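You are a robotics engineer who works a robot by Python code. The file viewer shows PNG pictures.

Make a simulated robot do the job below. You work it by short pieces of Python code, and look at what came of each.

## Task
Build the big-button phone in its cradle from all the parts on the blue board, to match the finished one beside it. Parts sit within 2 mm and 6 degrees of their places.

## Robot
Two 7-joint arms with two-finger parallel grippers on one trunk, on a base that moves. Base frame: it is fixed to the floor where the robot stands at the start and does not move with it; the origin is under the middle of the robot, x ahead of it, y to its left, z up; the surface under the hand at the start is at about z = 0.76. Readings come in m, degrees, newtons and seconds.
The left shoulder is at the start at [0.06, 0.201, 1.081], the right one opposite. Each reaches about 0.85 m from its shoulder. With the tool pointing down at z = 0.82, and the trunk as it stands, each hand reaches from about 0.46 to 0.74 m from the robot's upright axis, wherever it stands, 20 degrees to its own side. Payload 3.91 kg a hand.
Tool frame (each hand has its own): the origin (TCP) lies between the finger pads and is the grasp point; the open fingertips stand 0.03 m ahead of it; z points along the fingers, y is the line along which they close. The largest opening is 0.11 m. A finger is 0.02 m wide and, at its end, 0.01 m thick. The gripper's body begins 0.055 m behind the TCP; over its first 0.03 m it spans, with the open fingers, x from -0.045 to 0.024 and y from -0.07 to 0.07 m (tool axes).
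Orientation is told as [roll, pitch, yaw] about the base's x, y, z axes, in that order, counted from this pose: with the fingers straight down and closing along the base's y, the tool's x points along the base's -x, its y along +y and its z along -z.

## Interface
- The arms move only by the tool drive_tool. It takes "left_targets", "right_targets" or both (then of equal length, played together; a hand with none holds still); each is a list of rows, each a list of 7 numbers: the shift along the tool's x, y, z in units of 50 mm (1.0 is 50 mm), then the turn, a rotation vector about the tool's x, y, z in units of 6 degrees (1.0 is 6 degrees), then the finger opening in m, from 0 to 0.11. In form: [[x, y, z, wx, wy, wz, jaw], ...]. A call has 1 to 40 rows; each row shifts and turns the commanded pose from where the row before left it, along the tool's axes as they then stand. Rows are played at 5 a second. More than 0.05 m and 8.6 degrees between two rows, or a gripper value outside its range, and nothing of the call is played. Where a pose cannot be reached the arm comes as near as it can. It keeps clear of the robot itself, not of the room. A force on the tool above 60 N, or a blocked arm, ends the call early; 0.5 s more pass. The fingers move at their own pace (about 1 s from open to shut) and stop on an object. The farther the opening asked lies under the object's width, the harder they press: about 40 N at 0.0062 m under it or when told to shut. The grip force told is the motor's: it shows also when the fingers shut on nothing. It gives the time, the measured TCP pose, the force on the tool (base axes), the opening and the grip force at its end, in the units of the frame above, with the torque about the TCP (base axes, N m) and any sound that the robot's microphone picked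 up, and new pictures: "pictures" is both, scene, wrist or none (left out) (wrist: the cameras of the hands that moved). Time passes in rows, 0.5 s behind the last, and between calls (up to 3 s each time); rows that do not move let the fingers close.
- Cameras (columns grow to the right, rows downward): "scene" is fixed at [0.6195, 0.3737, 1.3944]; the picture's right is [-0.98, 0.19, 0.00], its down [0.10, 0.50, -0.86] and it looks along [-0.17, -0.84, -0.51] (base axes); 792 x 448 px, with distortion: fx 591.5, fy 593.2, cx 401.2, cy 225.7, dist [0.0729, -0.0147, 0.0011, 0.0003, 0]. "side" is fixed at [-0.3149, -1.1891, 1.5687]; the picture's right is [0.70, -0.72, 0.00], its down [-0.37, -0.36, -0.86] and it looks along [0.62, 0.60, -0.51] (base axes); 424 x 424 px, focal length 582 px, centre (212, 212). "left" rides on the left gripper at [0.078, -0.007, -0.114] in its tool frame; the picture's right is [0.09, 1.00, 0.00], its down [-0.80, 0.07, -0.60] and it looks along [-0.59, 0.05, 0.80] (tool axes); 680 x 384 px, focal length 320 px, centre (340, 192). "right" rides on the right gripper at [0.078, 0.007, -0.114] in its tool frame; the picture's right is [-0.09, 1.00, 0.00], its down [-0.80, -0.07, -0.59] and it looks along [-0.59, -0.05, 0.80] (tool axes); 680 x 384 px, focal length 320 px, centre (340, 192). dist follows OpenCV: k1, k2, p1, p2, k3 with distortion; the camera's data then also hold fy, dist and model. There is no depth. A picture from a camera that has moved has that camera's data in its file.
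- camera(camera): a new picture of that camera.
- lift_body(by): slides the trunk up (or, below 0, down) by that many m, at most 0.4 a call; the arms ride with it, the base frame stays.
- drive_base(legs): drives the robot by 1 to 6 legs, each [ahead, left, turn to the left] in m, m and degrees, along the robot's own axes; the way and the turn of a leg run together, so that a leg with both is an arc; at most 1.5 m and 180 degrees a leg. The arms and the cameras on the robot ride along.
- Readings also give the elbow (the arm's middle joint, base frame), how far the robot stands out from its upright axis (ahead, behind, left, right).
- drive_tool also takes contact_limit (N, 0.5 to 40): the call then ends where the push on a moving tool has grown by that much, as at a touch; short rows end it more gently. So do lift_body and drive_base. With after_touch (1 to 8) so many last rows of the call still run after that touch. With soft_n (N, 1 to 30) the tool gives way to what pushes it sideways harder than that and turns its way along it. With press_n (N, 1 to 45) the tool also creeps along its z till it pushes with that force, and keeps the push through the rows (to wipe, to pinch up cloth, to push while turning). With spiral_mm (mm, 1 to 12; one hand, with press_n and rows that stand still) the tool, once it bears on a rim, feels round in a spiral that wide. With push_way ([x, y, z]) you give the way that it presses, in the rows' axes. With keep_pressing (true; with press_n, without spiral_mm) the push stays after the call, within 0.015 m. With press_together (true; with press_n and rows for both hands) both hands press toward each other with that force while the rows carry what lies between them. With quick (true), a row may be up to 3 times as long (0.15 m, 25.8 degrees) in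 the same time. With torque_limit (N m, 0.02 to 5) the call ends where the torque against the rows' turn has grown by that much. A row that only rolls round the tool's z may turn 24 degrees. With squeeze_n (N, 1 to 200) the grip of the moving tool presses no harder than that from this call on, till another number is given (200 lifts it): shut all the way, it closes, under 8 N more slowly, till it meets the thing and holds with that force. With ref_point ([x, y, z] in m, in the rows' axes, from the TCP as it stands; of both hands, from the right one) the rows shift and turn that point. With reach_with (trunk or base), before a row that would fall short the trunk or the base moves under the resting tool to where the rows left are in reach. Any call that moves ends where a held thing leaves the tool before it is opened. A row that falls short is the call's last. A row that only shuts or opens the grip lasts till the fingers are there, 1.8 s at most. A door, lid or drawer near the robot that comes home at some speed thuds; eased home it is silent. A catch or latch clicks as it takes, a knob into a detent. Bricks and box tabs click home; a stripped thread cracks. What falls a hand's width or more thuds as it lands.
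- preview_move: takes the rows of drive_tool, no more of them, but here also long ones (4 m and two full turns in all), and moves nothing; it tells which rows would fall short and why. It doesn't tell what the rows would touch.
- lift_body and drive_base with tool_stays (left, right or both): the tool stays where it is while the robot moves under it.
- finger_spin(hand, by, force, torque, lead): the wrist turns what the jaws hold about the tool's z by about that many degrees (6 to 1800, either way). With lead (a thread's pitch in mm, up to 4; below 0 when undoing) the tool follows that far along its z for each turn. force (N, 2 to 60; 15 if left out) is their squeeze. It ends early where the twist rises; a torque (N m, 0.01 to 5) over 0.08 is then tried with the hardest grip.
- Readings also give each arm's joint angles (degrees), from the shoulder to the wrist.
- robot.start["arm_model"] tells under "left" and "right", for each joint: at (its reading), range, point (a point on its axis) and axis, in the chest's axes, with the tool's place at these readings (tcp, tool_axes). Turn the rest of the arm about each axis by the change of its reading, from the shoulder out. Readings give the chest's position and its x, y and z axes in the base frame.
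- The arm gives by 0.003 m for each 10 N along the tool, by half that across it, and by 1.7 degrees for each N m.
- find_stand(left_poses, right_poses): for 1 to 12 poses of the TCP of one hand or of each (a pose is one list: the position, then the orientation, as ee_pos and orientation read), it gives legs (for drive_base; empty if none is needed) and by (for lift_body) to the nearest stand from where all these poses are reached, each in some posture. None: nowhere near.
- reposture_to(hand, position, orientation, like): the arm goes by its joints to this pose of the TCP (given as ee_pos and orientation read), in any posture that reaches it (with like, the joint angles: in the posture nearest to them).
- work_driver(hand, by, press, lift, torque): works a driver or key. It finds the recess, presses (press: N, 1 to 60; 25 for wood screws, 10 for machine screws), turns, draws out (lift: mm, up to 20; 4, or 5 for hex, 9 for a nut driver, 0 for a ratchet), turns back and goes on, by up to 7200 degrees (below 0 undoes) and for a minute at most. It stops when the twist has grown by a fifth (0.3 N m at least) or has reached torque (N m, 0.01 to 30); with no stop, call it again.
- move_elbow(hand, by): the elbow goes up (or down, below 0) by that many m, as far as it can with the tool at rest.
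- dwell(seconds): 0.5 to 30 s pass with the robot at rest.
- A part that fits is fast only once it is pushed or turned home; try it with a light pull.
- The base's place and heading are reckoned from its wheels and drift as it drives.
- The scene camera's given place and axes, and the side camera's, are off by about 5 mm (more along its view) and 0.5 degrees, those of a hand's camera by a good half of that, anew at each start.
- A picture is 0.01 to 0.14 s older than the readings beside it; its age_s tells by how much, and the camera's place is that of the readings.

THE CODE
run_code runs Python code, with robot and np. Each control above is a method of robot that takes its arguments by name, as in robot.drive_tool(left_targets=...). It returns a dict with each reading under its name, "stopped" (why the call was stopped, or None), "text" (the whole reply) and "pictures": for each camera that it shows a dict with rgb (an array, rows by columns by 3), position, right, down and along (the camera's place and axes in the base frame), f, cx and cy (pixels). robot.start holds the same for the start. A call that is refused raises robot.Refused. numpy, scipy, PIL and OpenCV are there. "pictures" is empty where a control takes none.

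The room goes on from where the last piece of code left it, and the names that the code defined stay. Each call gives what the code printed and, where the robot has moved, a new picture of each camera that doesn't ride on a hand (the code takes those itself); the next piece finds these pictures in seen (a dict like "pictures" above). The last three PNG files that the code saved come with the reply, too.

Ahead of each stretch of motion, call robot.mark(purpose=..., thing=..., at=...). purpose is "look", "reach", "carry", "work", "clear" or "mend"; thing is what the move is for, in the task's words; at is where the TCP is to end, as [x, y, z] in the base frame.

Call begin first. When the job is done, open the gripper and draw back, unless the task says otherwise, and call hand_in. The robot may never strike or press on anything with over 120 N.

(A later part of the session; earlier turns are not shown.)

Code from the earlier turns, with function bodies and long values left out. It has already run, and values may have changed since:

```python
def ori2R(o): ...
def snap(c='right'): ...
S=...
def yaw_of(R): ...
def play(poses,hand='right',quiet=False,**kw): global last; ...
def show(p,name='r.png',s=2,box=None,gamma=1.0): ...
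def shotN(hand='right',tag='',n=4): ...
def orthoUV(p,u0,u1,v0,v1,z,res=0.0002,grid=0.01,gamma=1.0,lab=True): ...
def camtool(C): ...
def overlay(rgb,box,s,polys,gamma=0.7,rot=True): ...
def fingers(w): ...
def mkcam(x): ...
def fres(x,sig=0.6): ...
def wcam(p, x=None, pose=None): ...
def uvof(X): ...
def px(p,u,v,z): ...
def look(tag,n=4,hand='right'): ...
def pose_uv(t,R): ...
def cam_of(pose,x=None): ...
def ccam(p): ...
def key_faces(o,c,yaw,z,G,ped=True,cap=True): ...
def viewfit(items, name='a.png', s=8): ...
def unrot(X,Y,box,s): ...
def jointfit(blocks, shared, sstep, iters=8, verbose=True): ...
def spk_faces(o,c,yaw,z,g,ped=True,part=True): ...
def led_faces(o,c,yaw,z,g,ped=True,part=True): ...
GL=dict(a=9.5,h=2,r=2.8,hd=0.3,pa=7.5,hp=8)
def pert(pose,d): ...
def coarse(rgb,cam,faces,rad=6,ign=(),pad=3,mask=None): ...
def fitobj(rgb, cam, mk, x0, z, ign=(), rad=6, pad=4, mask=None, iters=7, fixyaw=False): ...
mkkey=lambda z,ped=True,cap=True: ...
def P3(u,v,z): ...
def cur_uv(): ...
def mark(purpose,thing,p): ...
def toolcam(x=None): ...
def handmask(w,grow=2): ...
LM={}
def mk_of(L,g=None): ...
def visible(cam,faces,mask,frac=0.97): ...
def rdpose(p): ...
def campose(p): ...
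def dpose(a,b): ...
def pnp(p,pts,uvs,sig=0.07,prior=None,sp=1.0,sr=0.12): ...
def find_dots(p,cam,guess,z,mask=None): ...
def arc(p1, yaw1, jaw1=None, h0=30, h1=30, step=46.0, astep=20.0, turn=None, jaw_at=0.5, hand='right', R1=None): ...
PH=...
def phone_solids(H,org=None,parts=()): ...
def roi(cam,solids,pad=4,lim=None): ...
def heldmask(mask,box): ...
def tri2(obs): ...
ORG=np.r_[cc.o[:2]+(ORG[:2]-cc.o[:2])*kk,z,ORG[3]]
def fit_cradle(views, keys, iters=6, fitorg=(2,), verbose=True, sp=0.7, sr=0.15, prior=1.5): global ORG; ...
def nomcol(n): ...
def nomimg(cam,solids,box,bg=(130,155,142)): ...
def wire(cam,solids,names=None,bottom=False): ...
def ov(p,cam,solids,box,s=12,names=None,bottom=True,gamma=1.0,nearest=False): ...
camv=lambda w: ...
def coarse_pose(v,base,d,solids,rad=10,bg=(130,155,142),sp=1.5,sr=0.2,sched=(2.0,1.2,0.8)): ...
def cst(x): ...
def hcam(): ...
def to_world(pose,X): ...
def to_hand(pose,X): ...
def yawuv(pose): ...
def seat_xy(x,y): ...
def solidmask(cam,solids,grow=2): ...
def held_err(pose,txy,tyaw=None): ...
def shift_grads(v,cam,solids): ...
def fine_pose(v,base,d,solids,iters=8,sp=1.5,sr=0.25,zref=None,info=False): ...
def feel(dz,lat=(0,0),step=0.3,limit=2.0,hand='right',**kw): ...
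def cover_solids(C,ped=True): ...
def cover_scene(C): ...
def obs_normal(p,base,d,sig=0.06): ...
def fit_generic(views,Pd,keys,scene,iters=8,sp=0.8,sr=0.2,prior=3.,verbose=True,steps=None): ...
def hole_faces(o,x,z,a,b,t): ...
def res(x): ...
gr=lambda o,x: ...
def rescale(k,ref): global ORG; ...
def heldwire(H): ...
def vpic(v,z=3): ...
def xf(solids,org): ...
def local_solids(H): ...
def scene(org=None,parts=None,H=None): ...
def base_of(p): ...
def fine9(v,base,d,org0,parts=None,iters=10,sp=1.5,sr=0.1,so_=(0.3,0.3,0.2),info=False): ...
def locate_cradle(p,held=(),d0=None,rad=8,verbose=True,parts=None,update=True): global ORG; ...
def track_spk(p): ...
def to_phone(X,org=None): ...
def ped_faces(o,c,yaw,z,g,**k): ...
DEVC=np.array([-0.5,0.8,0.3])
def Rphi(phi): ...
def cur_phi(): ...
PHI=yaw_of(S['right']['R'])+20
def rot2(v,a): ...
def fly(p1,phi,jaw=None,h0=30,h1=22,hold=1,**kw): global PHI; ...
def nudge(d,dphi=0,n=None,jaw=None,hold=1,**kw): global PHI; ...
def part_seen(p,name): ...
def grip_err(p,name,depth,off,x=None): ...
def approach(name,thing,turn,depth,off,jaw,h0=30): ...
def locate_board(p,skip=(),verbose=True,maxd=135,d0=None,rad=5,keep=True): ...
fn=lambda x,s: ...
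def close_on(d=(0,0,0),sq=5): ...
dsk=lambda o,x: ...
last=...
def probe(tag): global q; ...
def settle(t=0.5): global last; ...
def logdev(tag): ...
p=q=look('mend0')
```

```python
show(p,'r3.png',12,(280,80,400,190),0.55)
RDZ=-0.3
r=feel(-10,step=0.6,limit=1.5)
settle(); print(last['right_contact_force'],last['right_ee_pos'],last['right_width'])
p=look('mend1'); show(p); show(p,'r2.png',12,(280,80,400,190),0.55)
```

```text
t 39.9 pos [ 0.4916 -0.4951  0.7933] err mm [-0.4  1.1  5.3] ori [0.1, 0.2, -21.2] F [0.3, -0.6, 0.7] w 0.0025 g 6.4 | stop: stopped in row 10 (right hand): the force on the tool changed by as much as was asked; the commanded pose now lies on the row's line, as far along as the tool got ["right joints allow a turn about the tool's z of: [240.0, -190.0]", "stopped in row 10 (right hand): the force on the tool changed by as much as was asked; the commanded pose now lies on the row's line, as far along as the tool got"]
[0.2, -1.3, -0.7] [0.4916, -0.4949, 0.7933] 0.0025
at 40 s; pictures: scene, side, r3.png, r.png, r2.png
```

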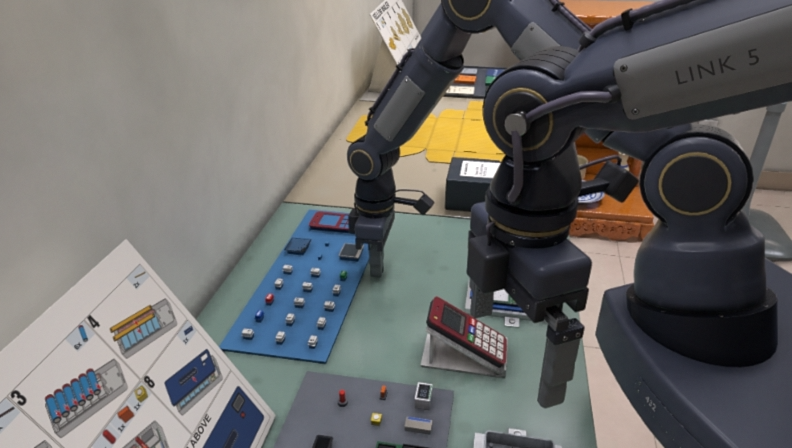

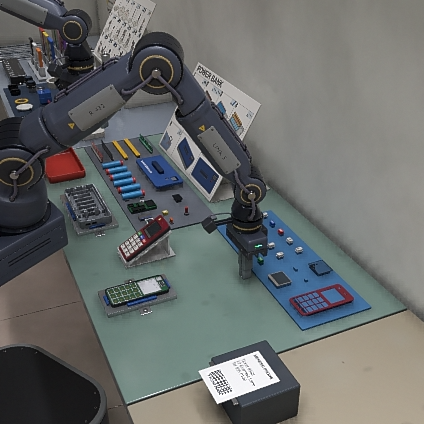

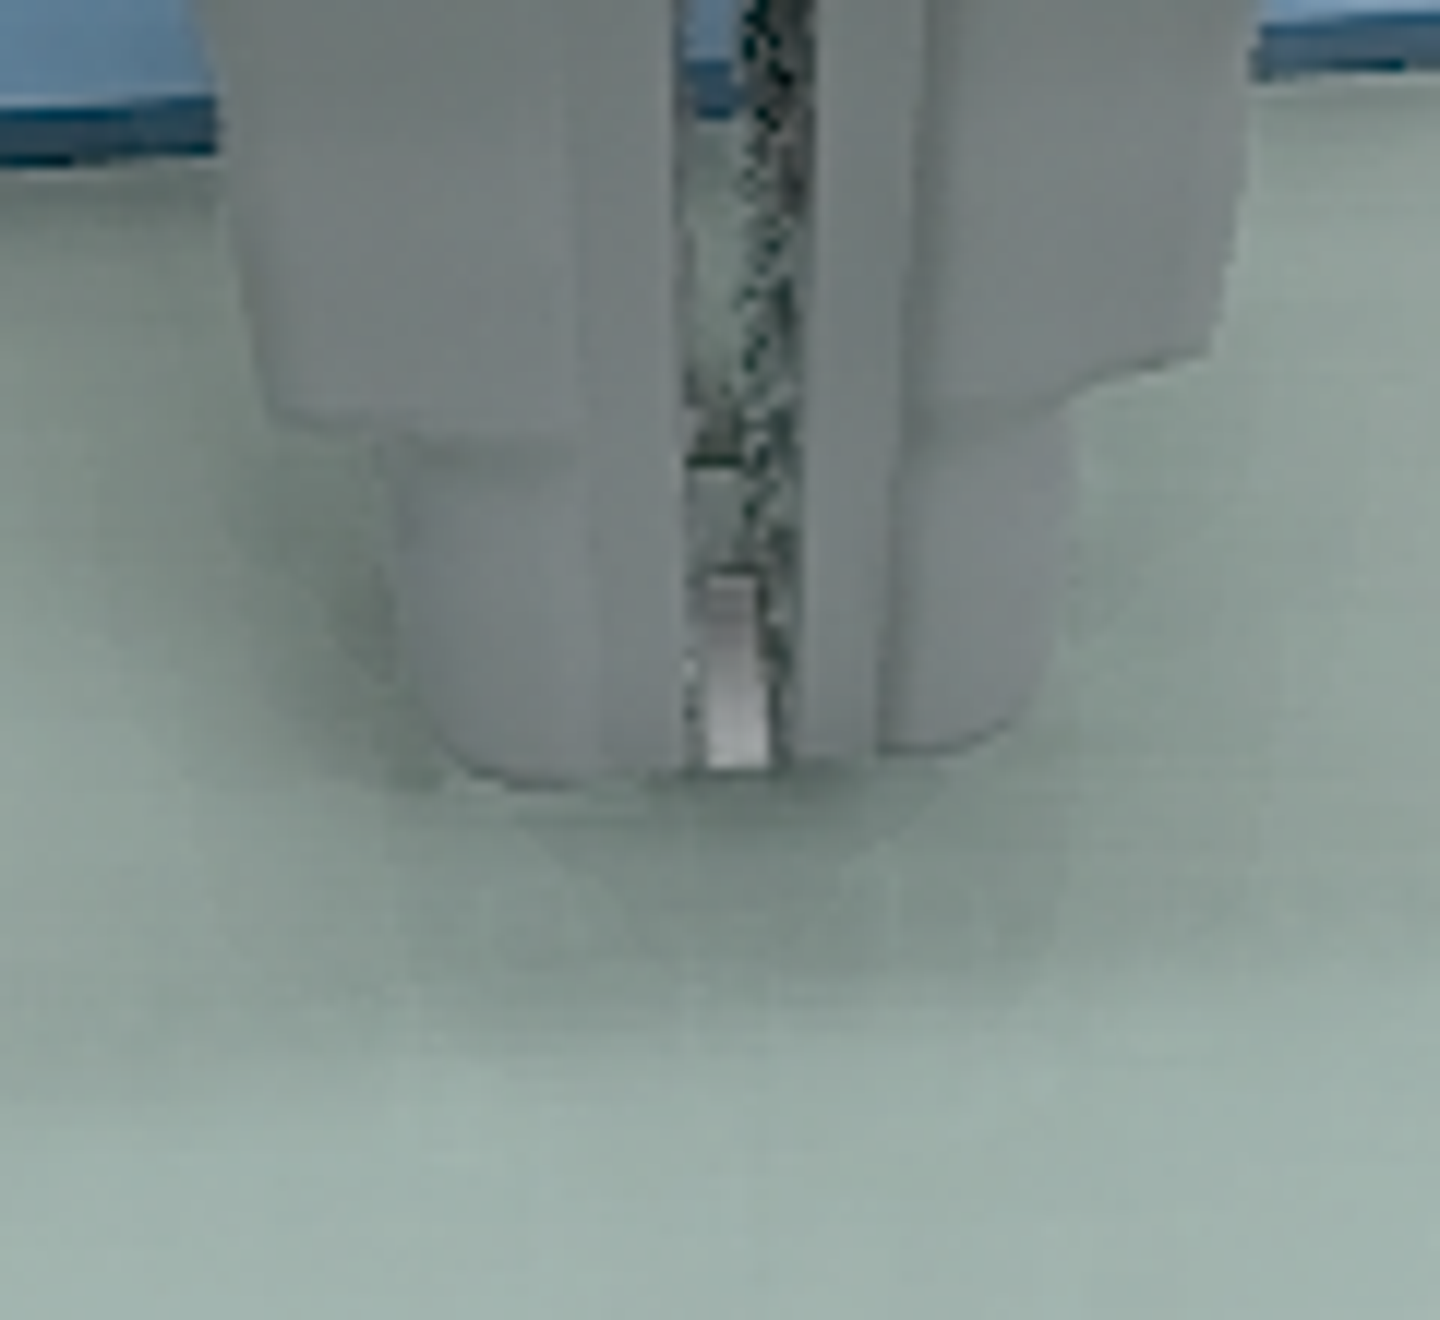

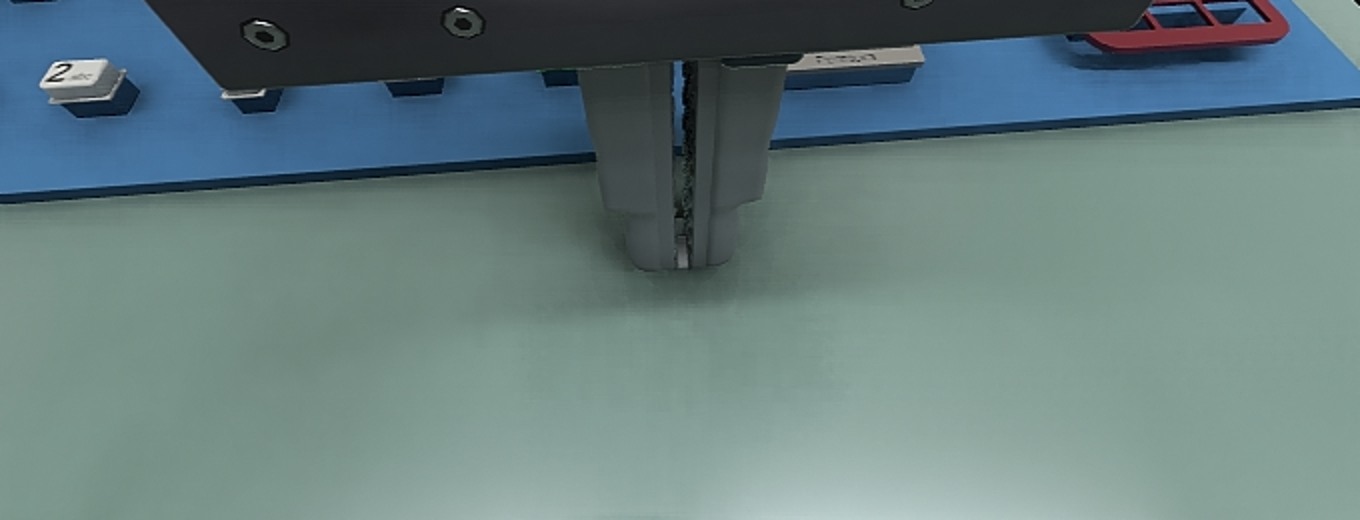

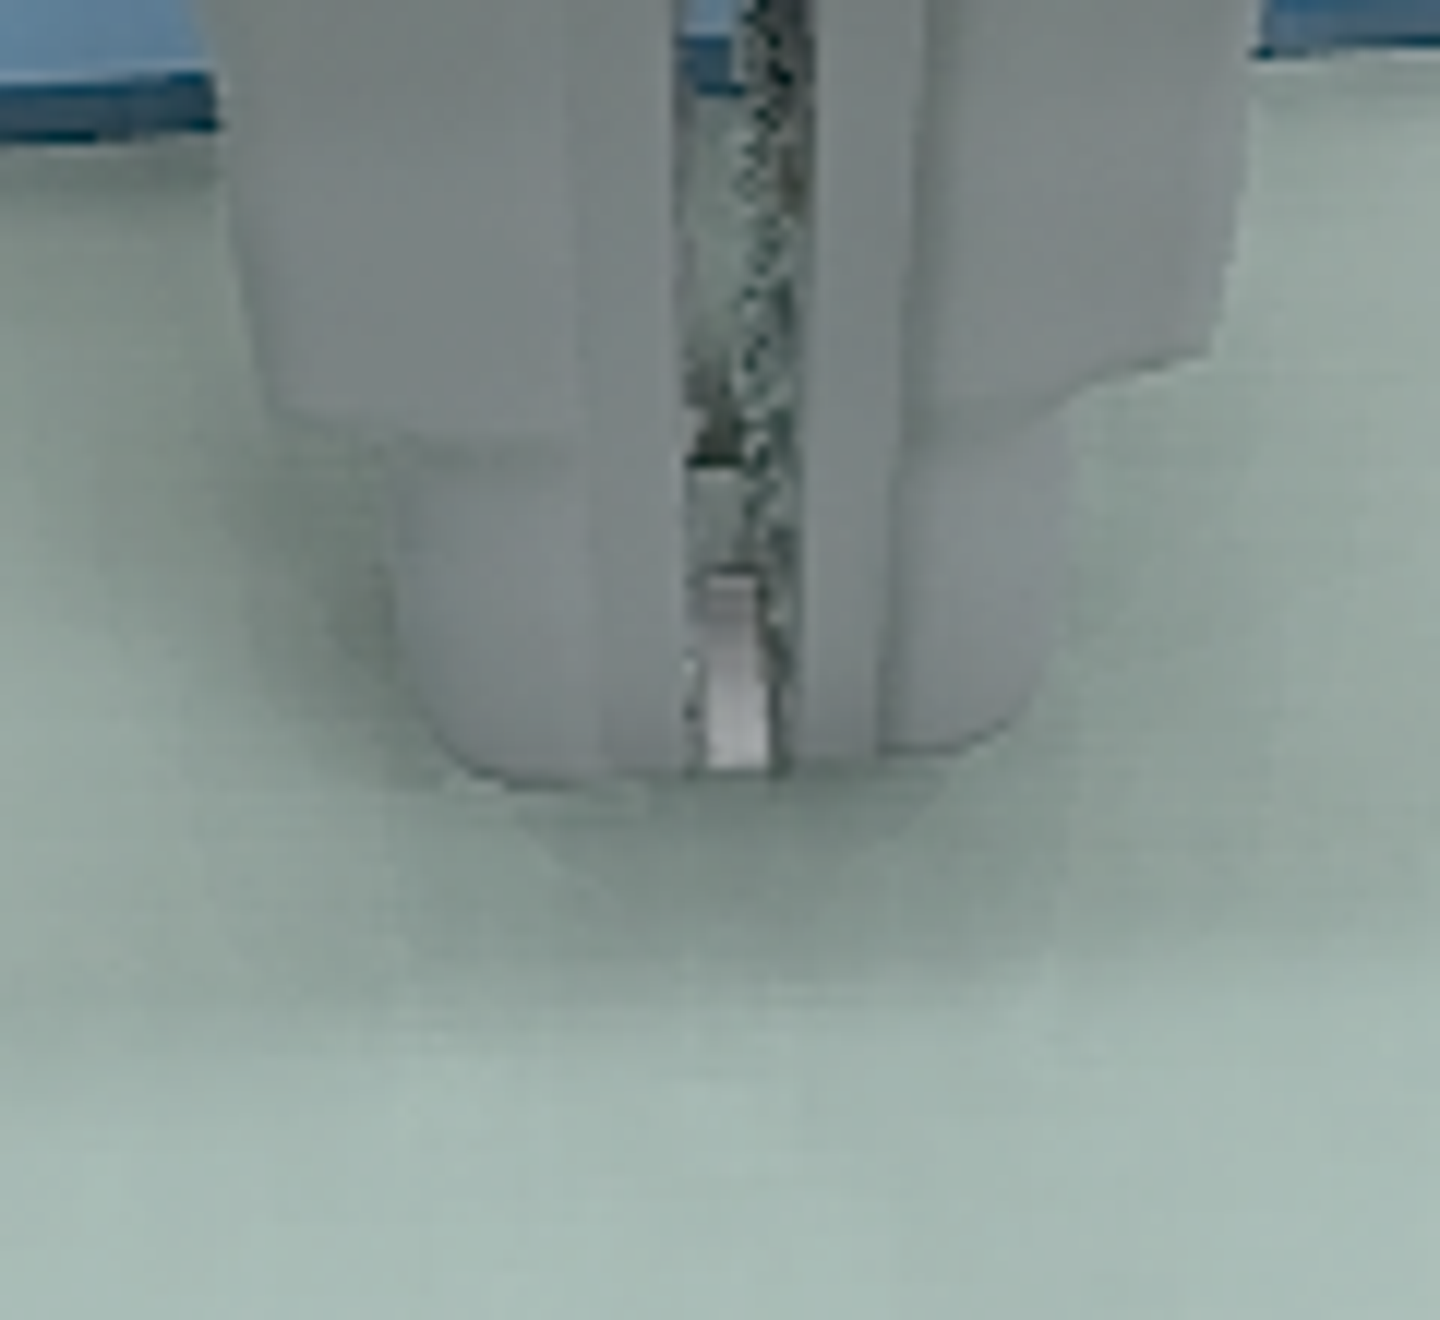

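```python
r=feel(-4,step=0.5,limit=2.5)
settle(); print(last['right_contact_force'],last['right_ee_pos'],last['right_width'])
p=look('mend2'); show(p,'r2.png',12,(280,80,400,190),0.55)
```

```text
t 41.5 pos [ 0.4918 -0.4949  0.7933] err mm [-0.2  1.3  3.7] ori [0.1, 0.2, -21.2] F [0.1, 0.6, -0.3] w 0.0025 g 6.5 | stop: stopped in row 3 (right hand): the force on the tool changed by as much as was asked; the commanded pose now lies on the row's line, as far along as the tool got ["right joints allow a turn about the tool's z of: [240.0, -190.0]", "stopped in row 3 (right hand): the force on the tool changed by as much as was asked; the commanded pose now lies on the row's line, as far along as the tool got"]
[-0.3, -0.7, 0.3] [0.4918, -0.4948, 0.7933] 0.0025
at 42 s; pictures: scene, side, r2.png
```

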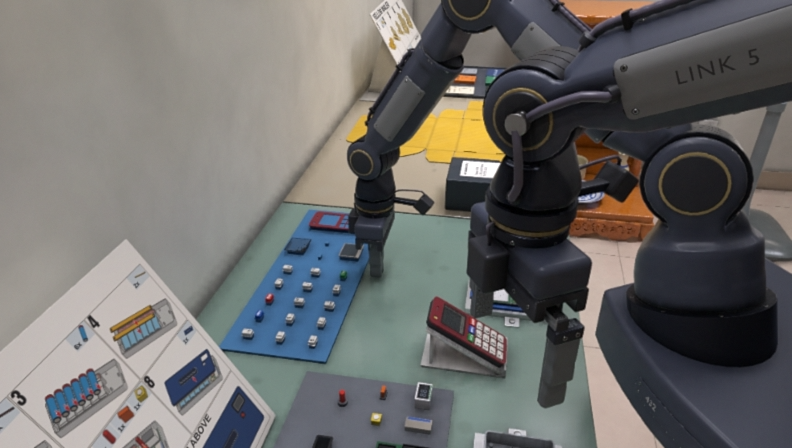

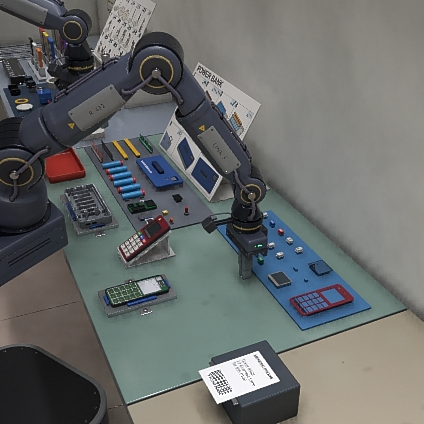

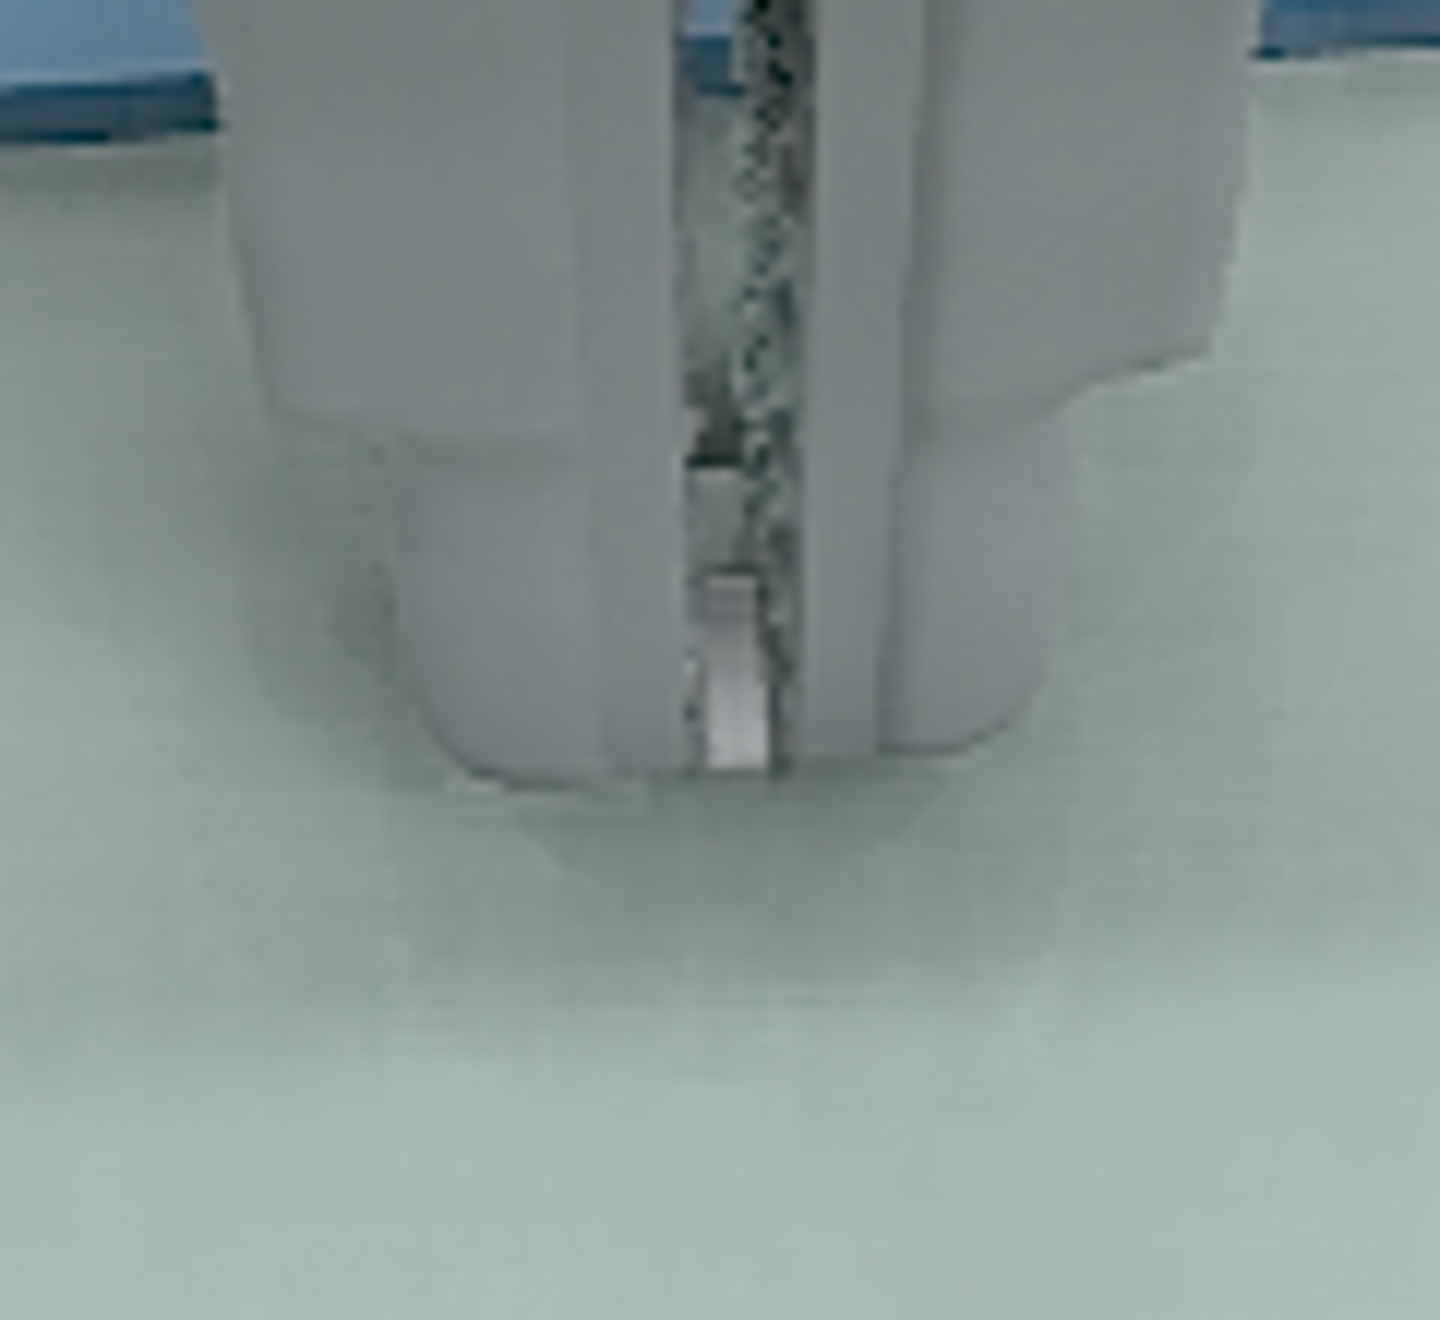

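```python
logdev('before')
r=play([(S['right']['p'],S['right']['R'],0.0062)]); logdev('open'); settle(); logdev('dwell')
p=look('mend3',n=8); show(p,'r2.png',20,(310,110,370,165),0.5)
```

```text
before 42.0 read [-0.63  1.25 -0.3   0.1   0.2  -0.2 ] cam [-1.04  1.19 -0.61 -0.07  0.24 -0.2 ]
t 43.0 pos [ 0.4916 -0.495   0.793 ] err mm [-0.4  1.2 -0.6] ori [0.2, -0.1, -21.2] F [0.7, -0.6, 0.2] w 0.0149 g 0.1 | stop: None ["right joints allow a turn about the tool's z of: [240.0, -190.0]"]
   open 43.0 read [-0.75  0.99 -0.6   0.2  -0.1  -0.2 ] cam [-1.13 -0.81 -1.36  0.09  0.03 -0.13]
   dwell 43.6 read [-1.89  1.21  0.7  -0.2  -0.1  -0.2 ] cam [-0.98  0.99 -1.82 -0.27 -0.03 -0.33]
at 44 s; pictures: scene, side, r2.png
```

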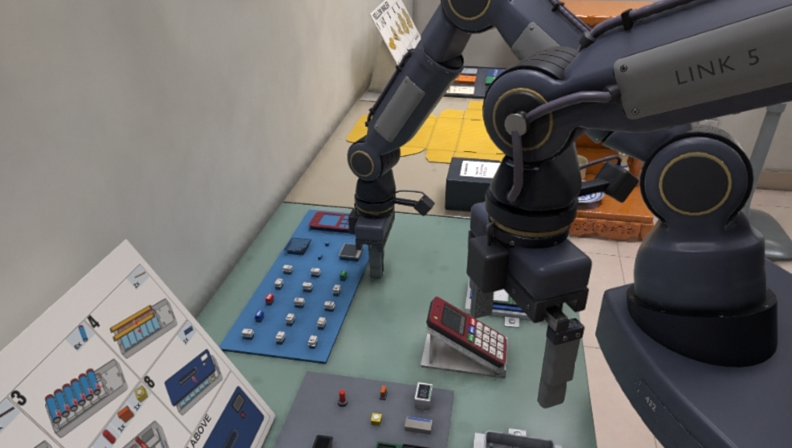

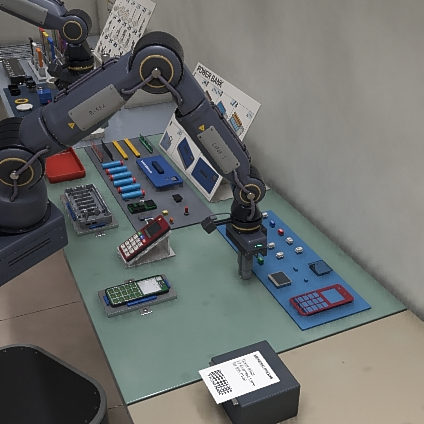

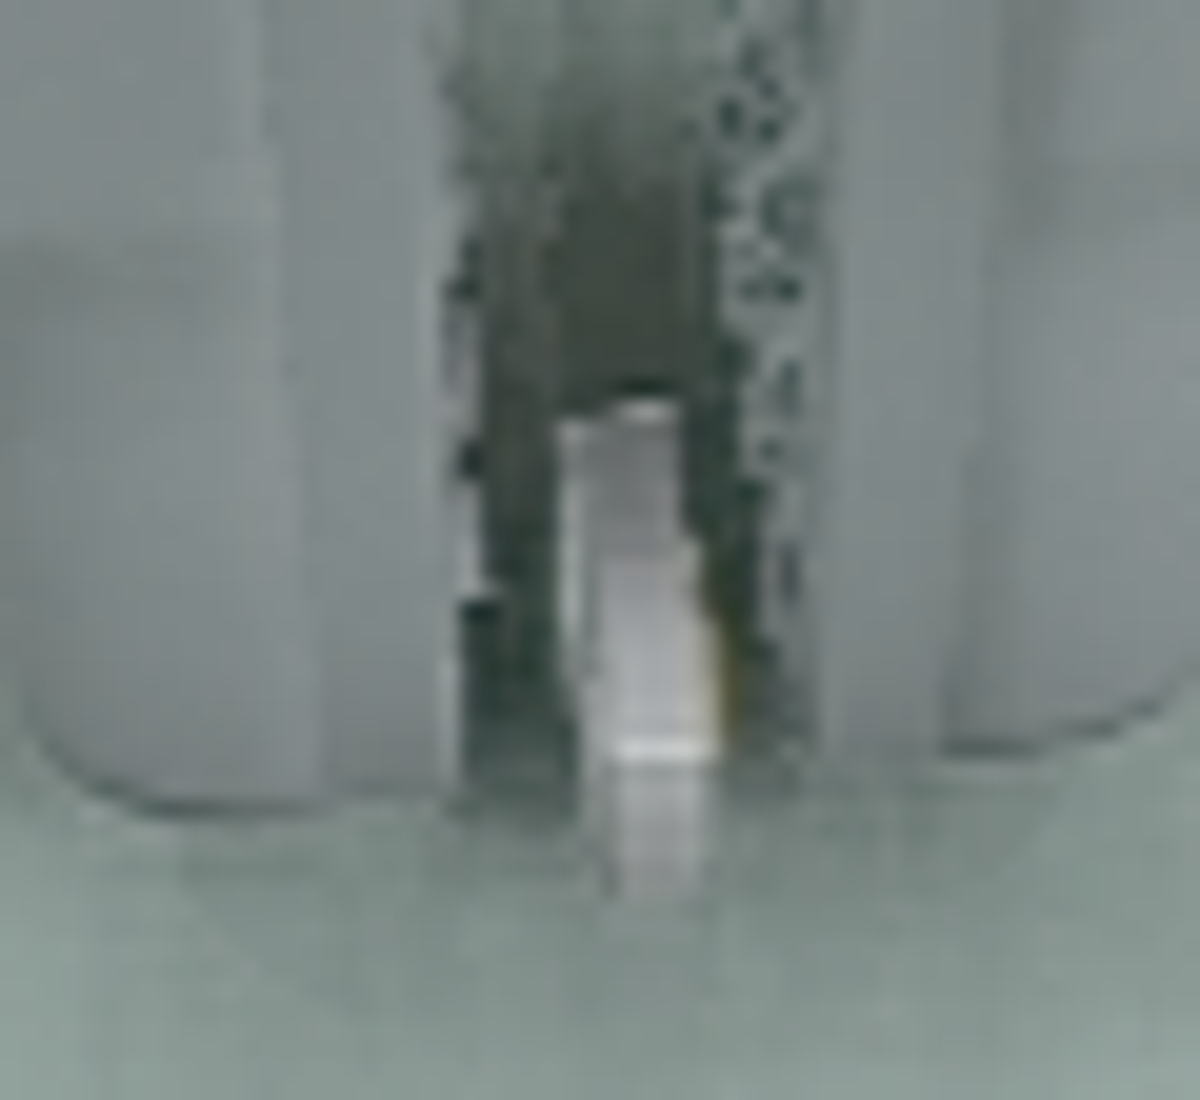

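```python
c=cur_uv(); R=S['right']['R']
mark('mend','lamp',P3(*(c+[-6,12.5,3.5])))
poses=[(P3(*(c+[0,0,2])),R,0.022),(P3(*(c+[-2,0,3.5])),R,0.022),(P3(*(c+[-5,1,3.5])),R,0.022),(P3(*(c+[-6,4,3.5])),R,0.022)]
poses+=[(P3(*(c+[-6,y,3.5])),R,0.022) for y in (6.5,8,9.2,10.4,11.5,12.5)]
r=play(poses); settle()
p=look('mend4'); show(p,'r2.png',12,(280,80,400,190),0.55)
```

```text
t 46.0 pos [ 0.4897 -0.482   0.7968] err mm [-0.9  0.4 -0.3] ori [-0.2, -0.1, -21.2] F [0.2, -0.4, -0.4] w 0.0217 g 0.1 | stop: None ["right joints allow a turn about the tool's z of: [240.0, -190.0]"]
at 46 s; pictures: scene, side, r2.png
```

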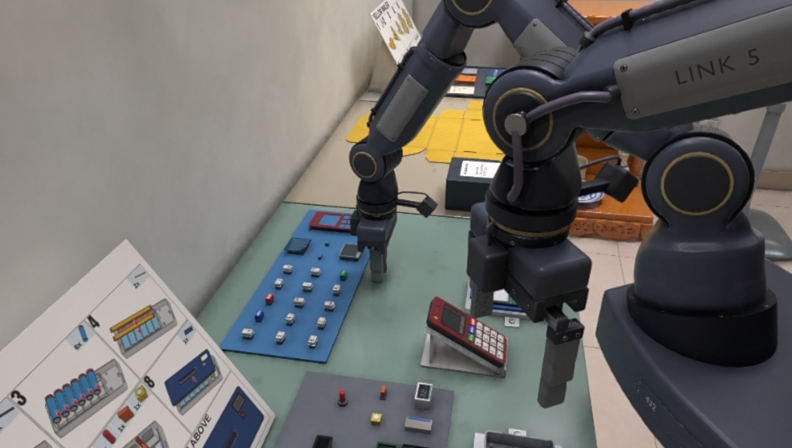

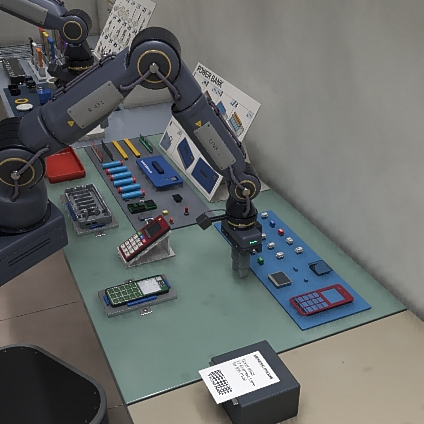

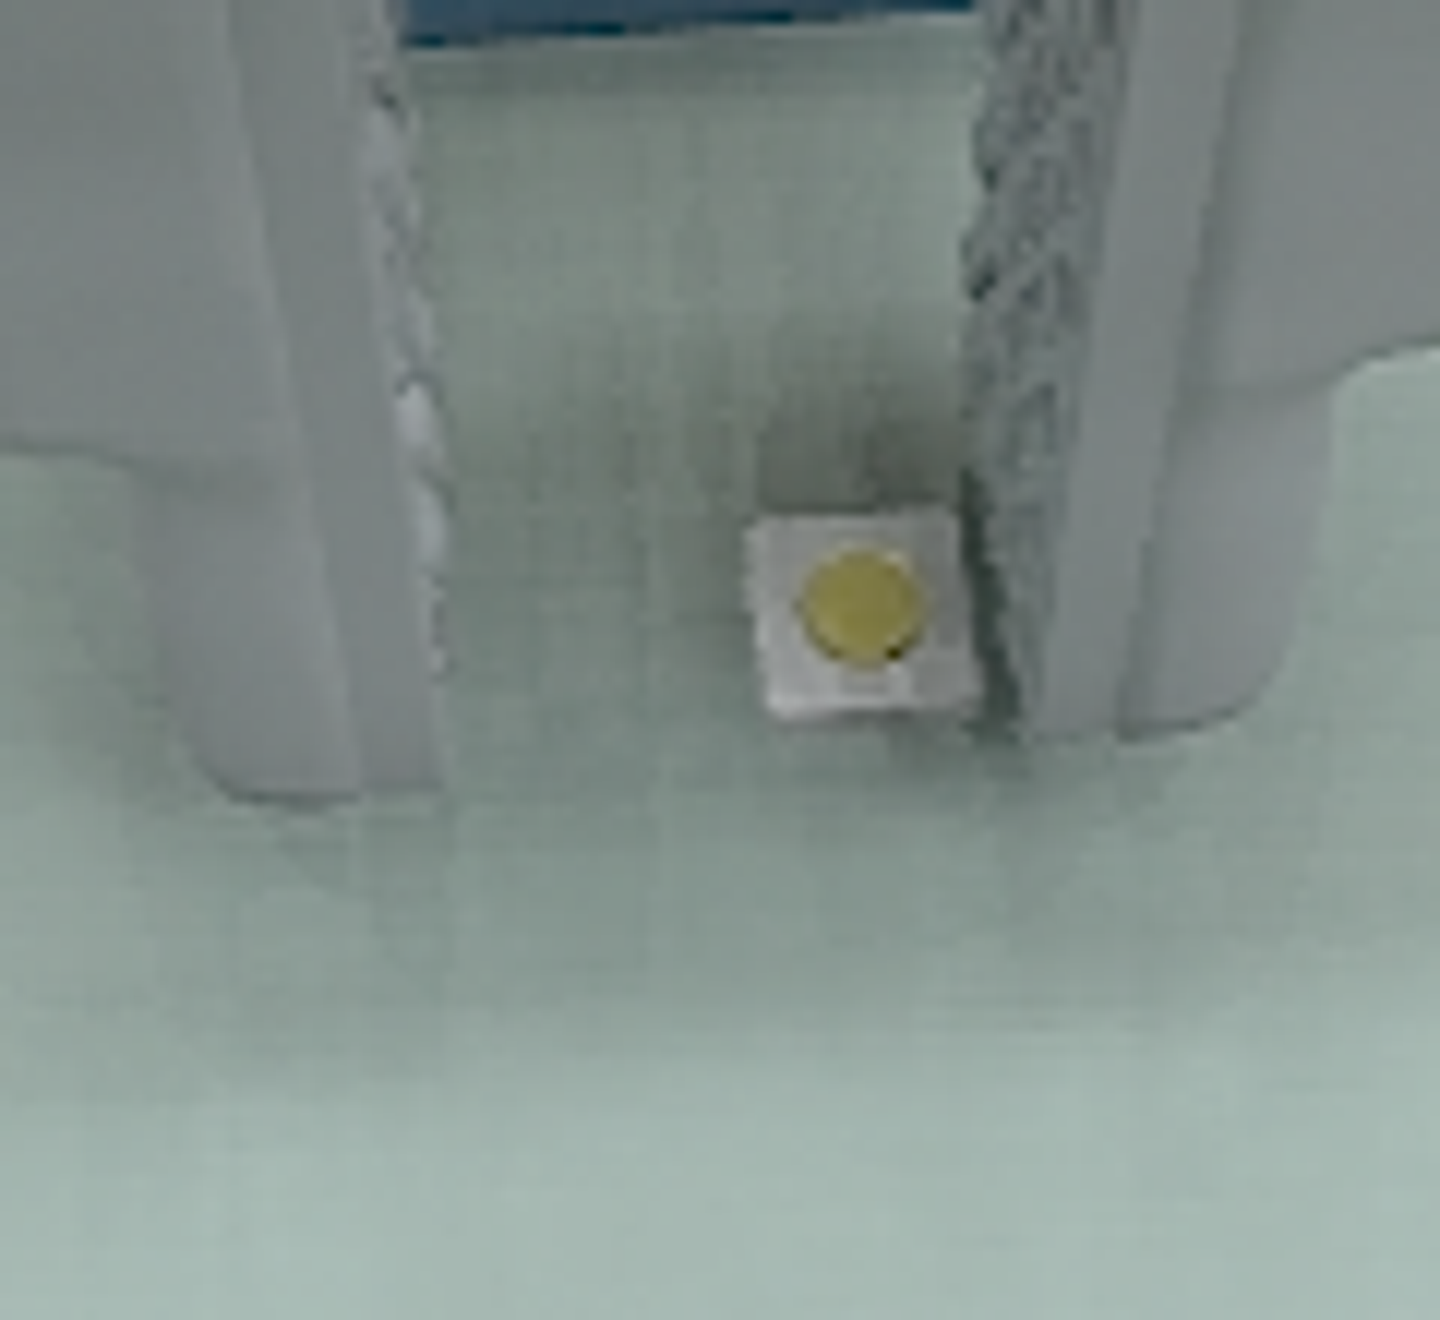

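```python
GL['h']=2.3; GL['hd']=0.5
zt=-(30+5.7-2.3)
m=handmask(p['w'],0)
x,it=fitobj(p['rgb'],hcam(),lambda o,x:led_faces(o,x,x[2],zt,GL,ped=False),[-2,-5.5,0],zt,rad=6,pad=3,mask=m); print(x)
off=np.array([2.0,0.08]); d=rot2(x[:2]-off,PHI)
r=nudge([d[0],d[1],-3.2],dphi=x[2],n=4,jaw=0.017)
r=feel(-4,step=0.5,limit=2.5); settle()
p=look('mend5'); zt=-(30-2.3); m=handmask(p['w'],0)
x,it2=fitobj(p['rgb'],hcam(),lambda o,x:led_faces(o,x,x[2],zt,GL,ped=False),[2,0,0],zt,rad=5,pad=3,mask=m); print(x)
viewfit([it,it2],'a.png',10)
```

```text
[-1.66251444 -5.82268918 -0.3959867 ]
t 47.7 pos [ 0.4837 -0.4866  0.7951] err mm [-1.4 -0.   1.2] ori [-0.1, -0.1, -21.2] F [0.2, 0.7, 0.1] w 0.0162 g 0.1 | stop: None ["right joints allow a turn about the tool's z of: [240.0, -190.0]"]
t 49.9 pos [ 0.4854 -0.4861  0.791 ] err mm [0.3 0.5 1.1] ori [0.1, 0.2, -21.2] F [0.6, 0.0, 0.1] w 0.018 g 0.0 | stop: None ["right joints allow a turn about the tool's z of: [240.0, -190.0]"]
[ 2.39599776 -1.07127084  0.47050487]
at 50 s; pictures: scene, side, a.png
```

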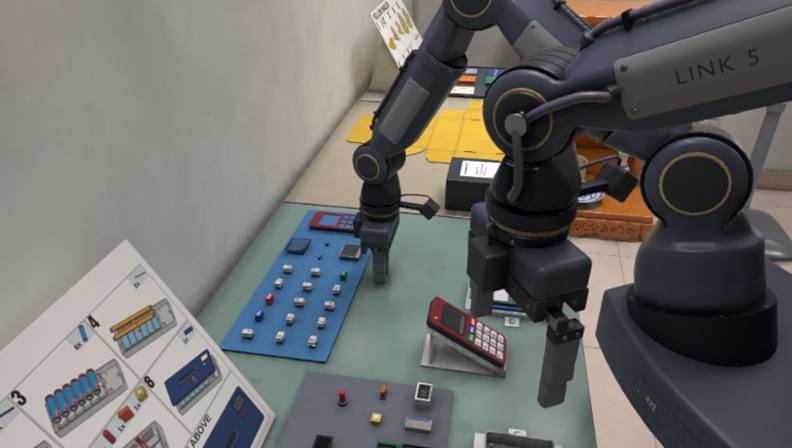

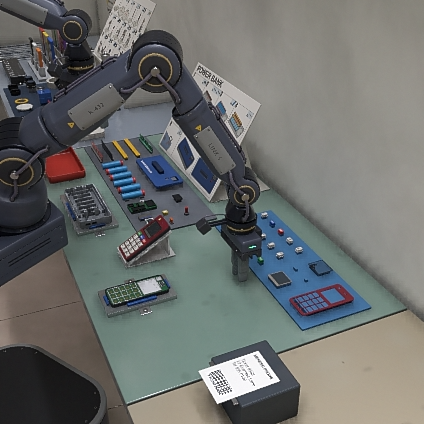

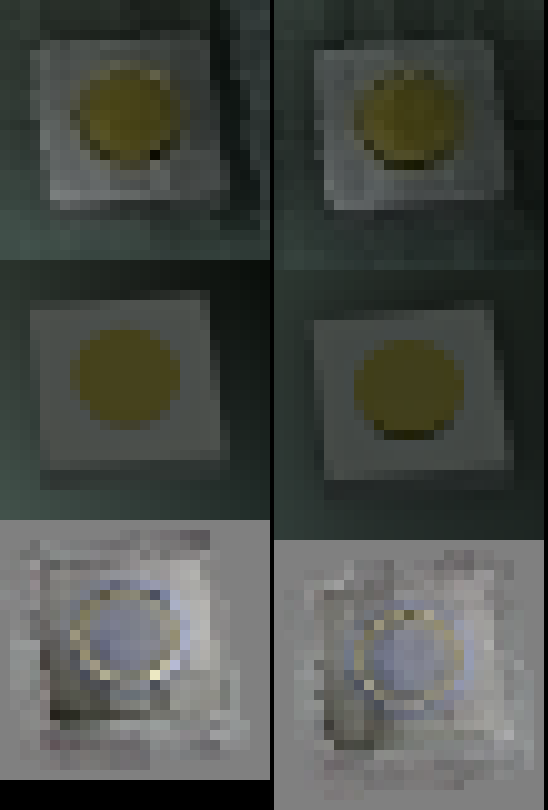

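```python
RDZ=0.7
r=feel(-2.8,lat=(0,-1.1),step=0.4,limit=2.5); settle(); print(last['right_contact_force'],last['right_ee_pos'])
p=look('mend6'); m=handmask(p['w'],0)
x,it2=fitobj(p['rgb'],hcam(),lambda o,x:led_faces(o,x,x[2],zt,GL,ped=False),[2,0,0],zt,rad=3,pad=3,mask=m); print(x)
```

```text
t 51.5 pos [ 0.4839 -0.4869  0.7904] err mm [-0.8  0.7  3.3] ori [0.2, 0.0, -21.2] F [0.3, 1.2, 0.8] w 0.0176 g 0.1 | stop: stopped in row 3 (right hand): the force on the tool changed by as much as was asked; the commanded pose now lies on the row's line, as far along as the tool got ["right joints allow a turn about the tool's z of: [240.0, -190.0]", "stopped in row 3 (right hand): the force on the tool changed by as much as was asked; the commanded pose now lies on the row's line, as far along as the tool got"]
[0.0, -0.3, 0.2] [0.4839, -0.4867, 0.7904]
[2.53276628 0.82735901 0.36958831]
at 52 s; pictures: scene, side
```

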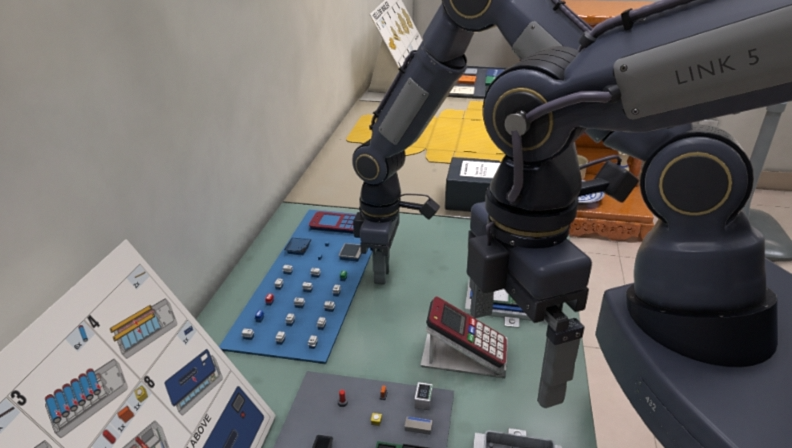

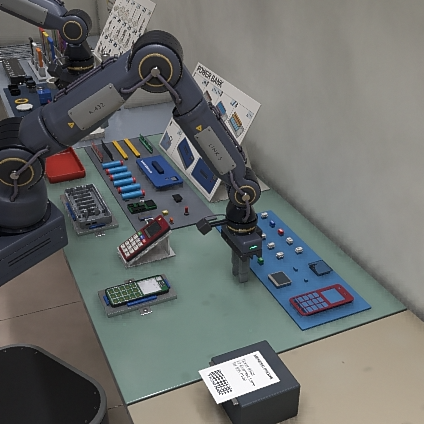

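```python
p_at=p
r=close_on(np.array([0,0.5,-0.3]),sq=5); settle(); print(last['right_contact_force'],last['right_ee_pos'],last['right_width'])
p=p_led_held=look('led_held'); m=handmask(p['w'],0)
dsk=lambda o,x:prism(place(disc(GL['r']),x,0),zt,zt+GL['hd'],o,'g')
x,it=fitobj(p['rgb'],hcam(),dsk,[2.5,0,0],zt,rad=2,pad=2,mask=m,fixyaw=True); print(x)
x2,it2=fitobj(p['rgb'],hcam(),lambda o,x:led_faces(o,x,x[2],zt,GL,ped=False),[x[0],x[1],0],zt,rad=0,pad=3,mask=m,fixyaw=True); print(x2)
show(p,'r2.png',20,(310,110,370,165),0.5)
```

```text
t 53.2 pos [ 0.4838 -0.487   0.7903] err mm [-1.1  0.1  0.9] ori [-0.1, -0.1, -21.3] F [-0.4, 0.6, 0.7] w 0.0079 g 26.1 | stop: None ["right joints allow a turn about the tool's z of: [240.0, -190.0]"]
[-1.2, -0.2, -0.4] [0.4838, -0.487, 0.7904] 0.0079
[ 2.20098306 -0.15385758  0.        ]
[ 2.29802974 -0.06333901  0.        ]
at 54 s; pictures: scene, side, r2.png
```

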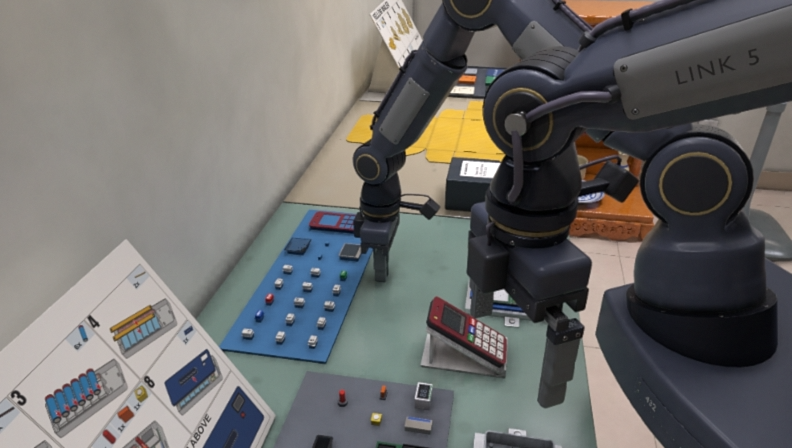

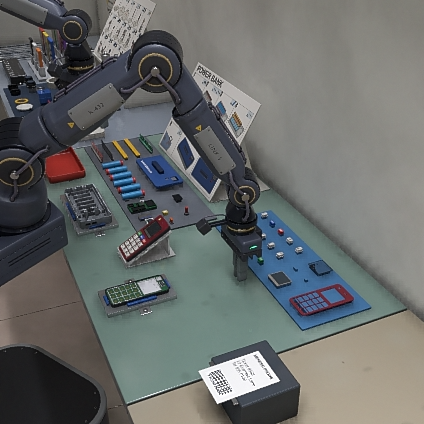

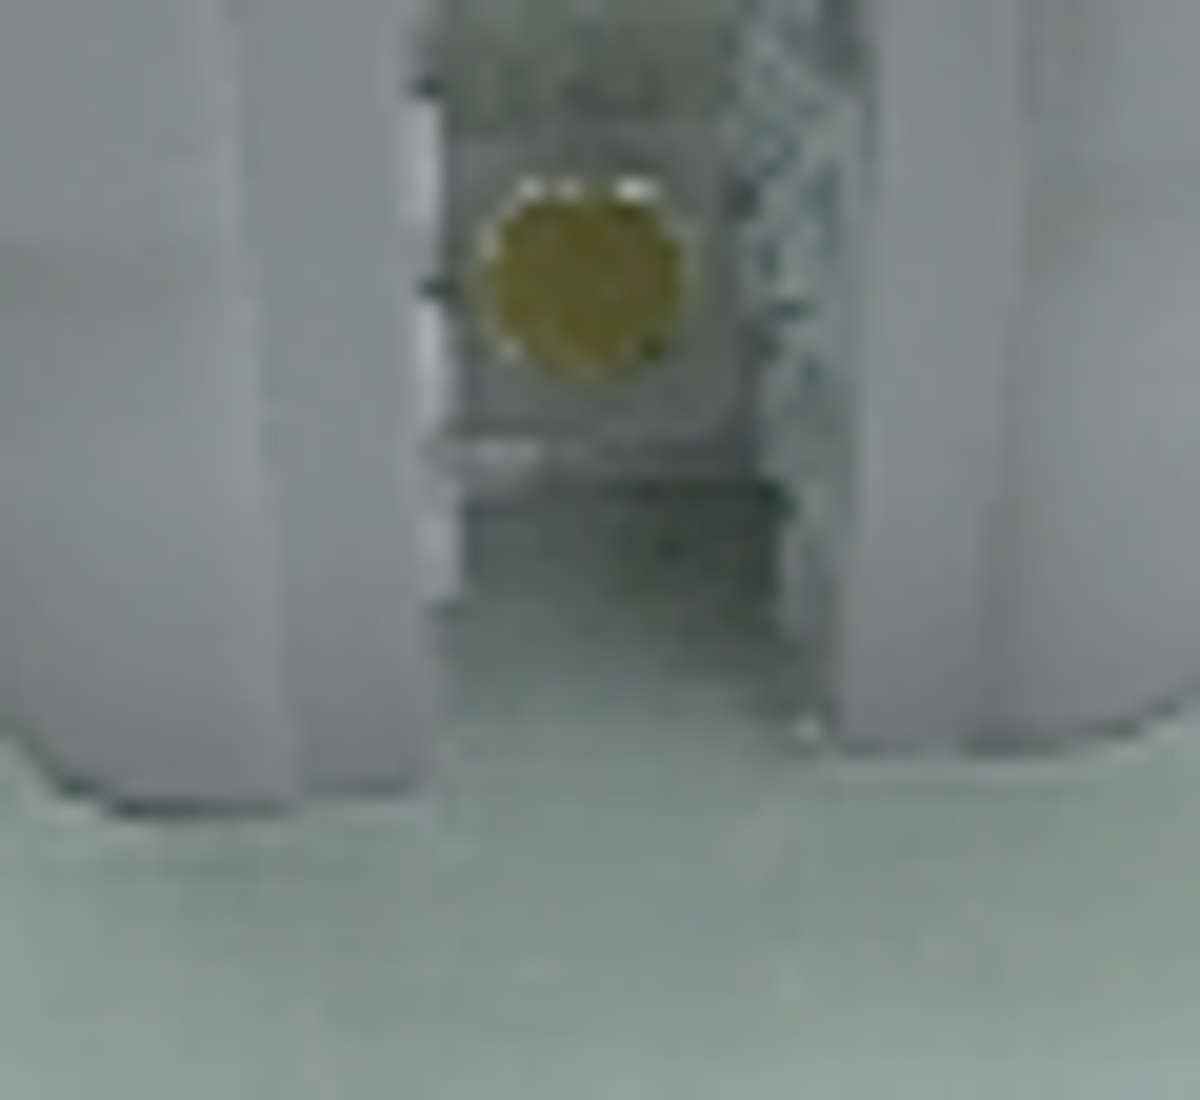

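```python
print(last['right_grip_force'])
HELD=dict(x=np.array([2.25,-0.05,0.]),top=-27.7,bot=-30.0)
HELD['solids']=[solid(place(rect(9.1,9.1),HELD['x'],0),-30,-27.2,'led')]
def tcp_for(txy,phi,h): return np.r_[np.array(txy)-rot2(HELD['x'][:2],phi),ORG[2]+h-HELD['bot']]
def herr(p,sx,sy,turn=0):
    return held_err(p['pose'],seat_xy(sx,sy),ORG[3]+turn)
def cl(tag,d0=None,rad=8):
    settle(); p=look(tag); locate_cradle(p,HELD['solids'],d0,rad=rad); return p
phi=ORG[3]; txy=seat_xy(PH['lx'],PH['ly'])
mark('carry','lamp',P3(*tcp_for(txy,phi,2.8)))
r=fly(tcp_for(txy,phi,7.5)-DEVC,phi,h0=35,h1=22,hold=0,squeeze_n=5)
p=look('led_c0'); locate_cradle(p,HELD['solids'],DEVC); e=herr(p,PH['lx'],PH['ly']); print(e.round(2))
x,it=fitobj(p['rgb'],hcam(),dsk,[2.2,0,0],zt,rad=2,pad=2,mask=handmask(p['w'],0),fixyaw=True); print(x)
show(p,'r2.png',12,(280,90,400,190),0.6)
```

```text
26.3
t 55.7 pos [ 0.3335 -0.3767  0.8148] err mm [-1.1  1.1 -0.1] ori [-0.1, -0.1, -21.3] F [0.4, 0.1, 0.3] w 0.0079 g 25.7 | stop: None ["right joints allow a turn about the tool's z of: [270.0, -210.0]"]
led_c0 true [ 443.1  -238.97  813.81] dev [-0.59  1.61 -1.08  0.06 -0.1  -0.09] phone [0.25 0.2  0.13] ncc 0.81 cost 0.54
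[-0.06 -0.83  6.13  0.24]
[2.18522504 0.07301332 0.        ]
at 56 s; pictures: scene, side, r2.png
```

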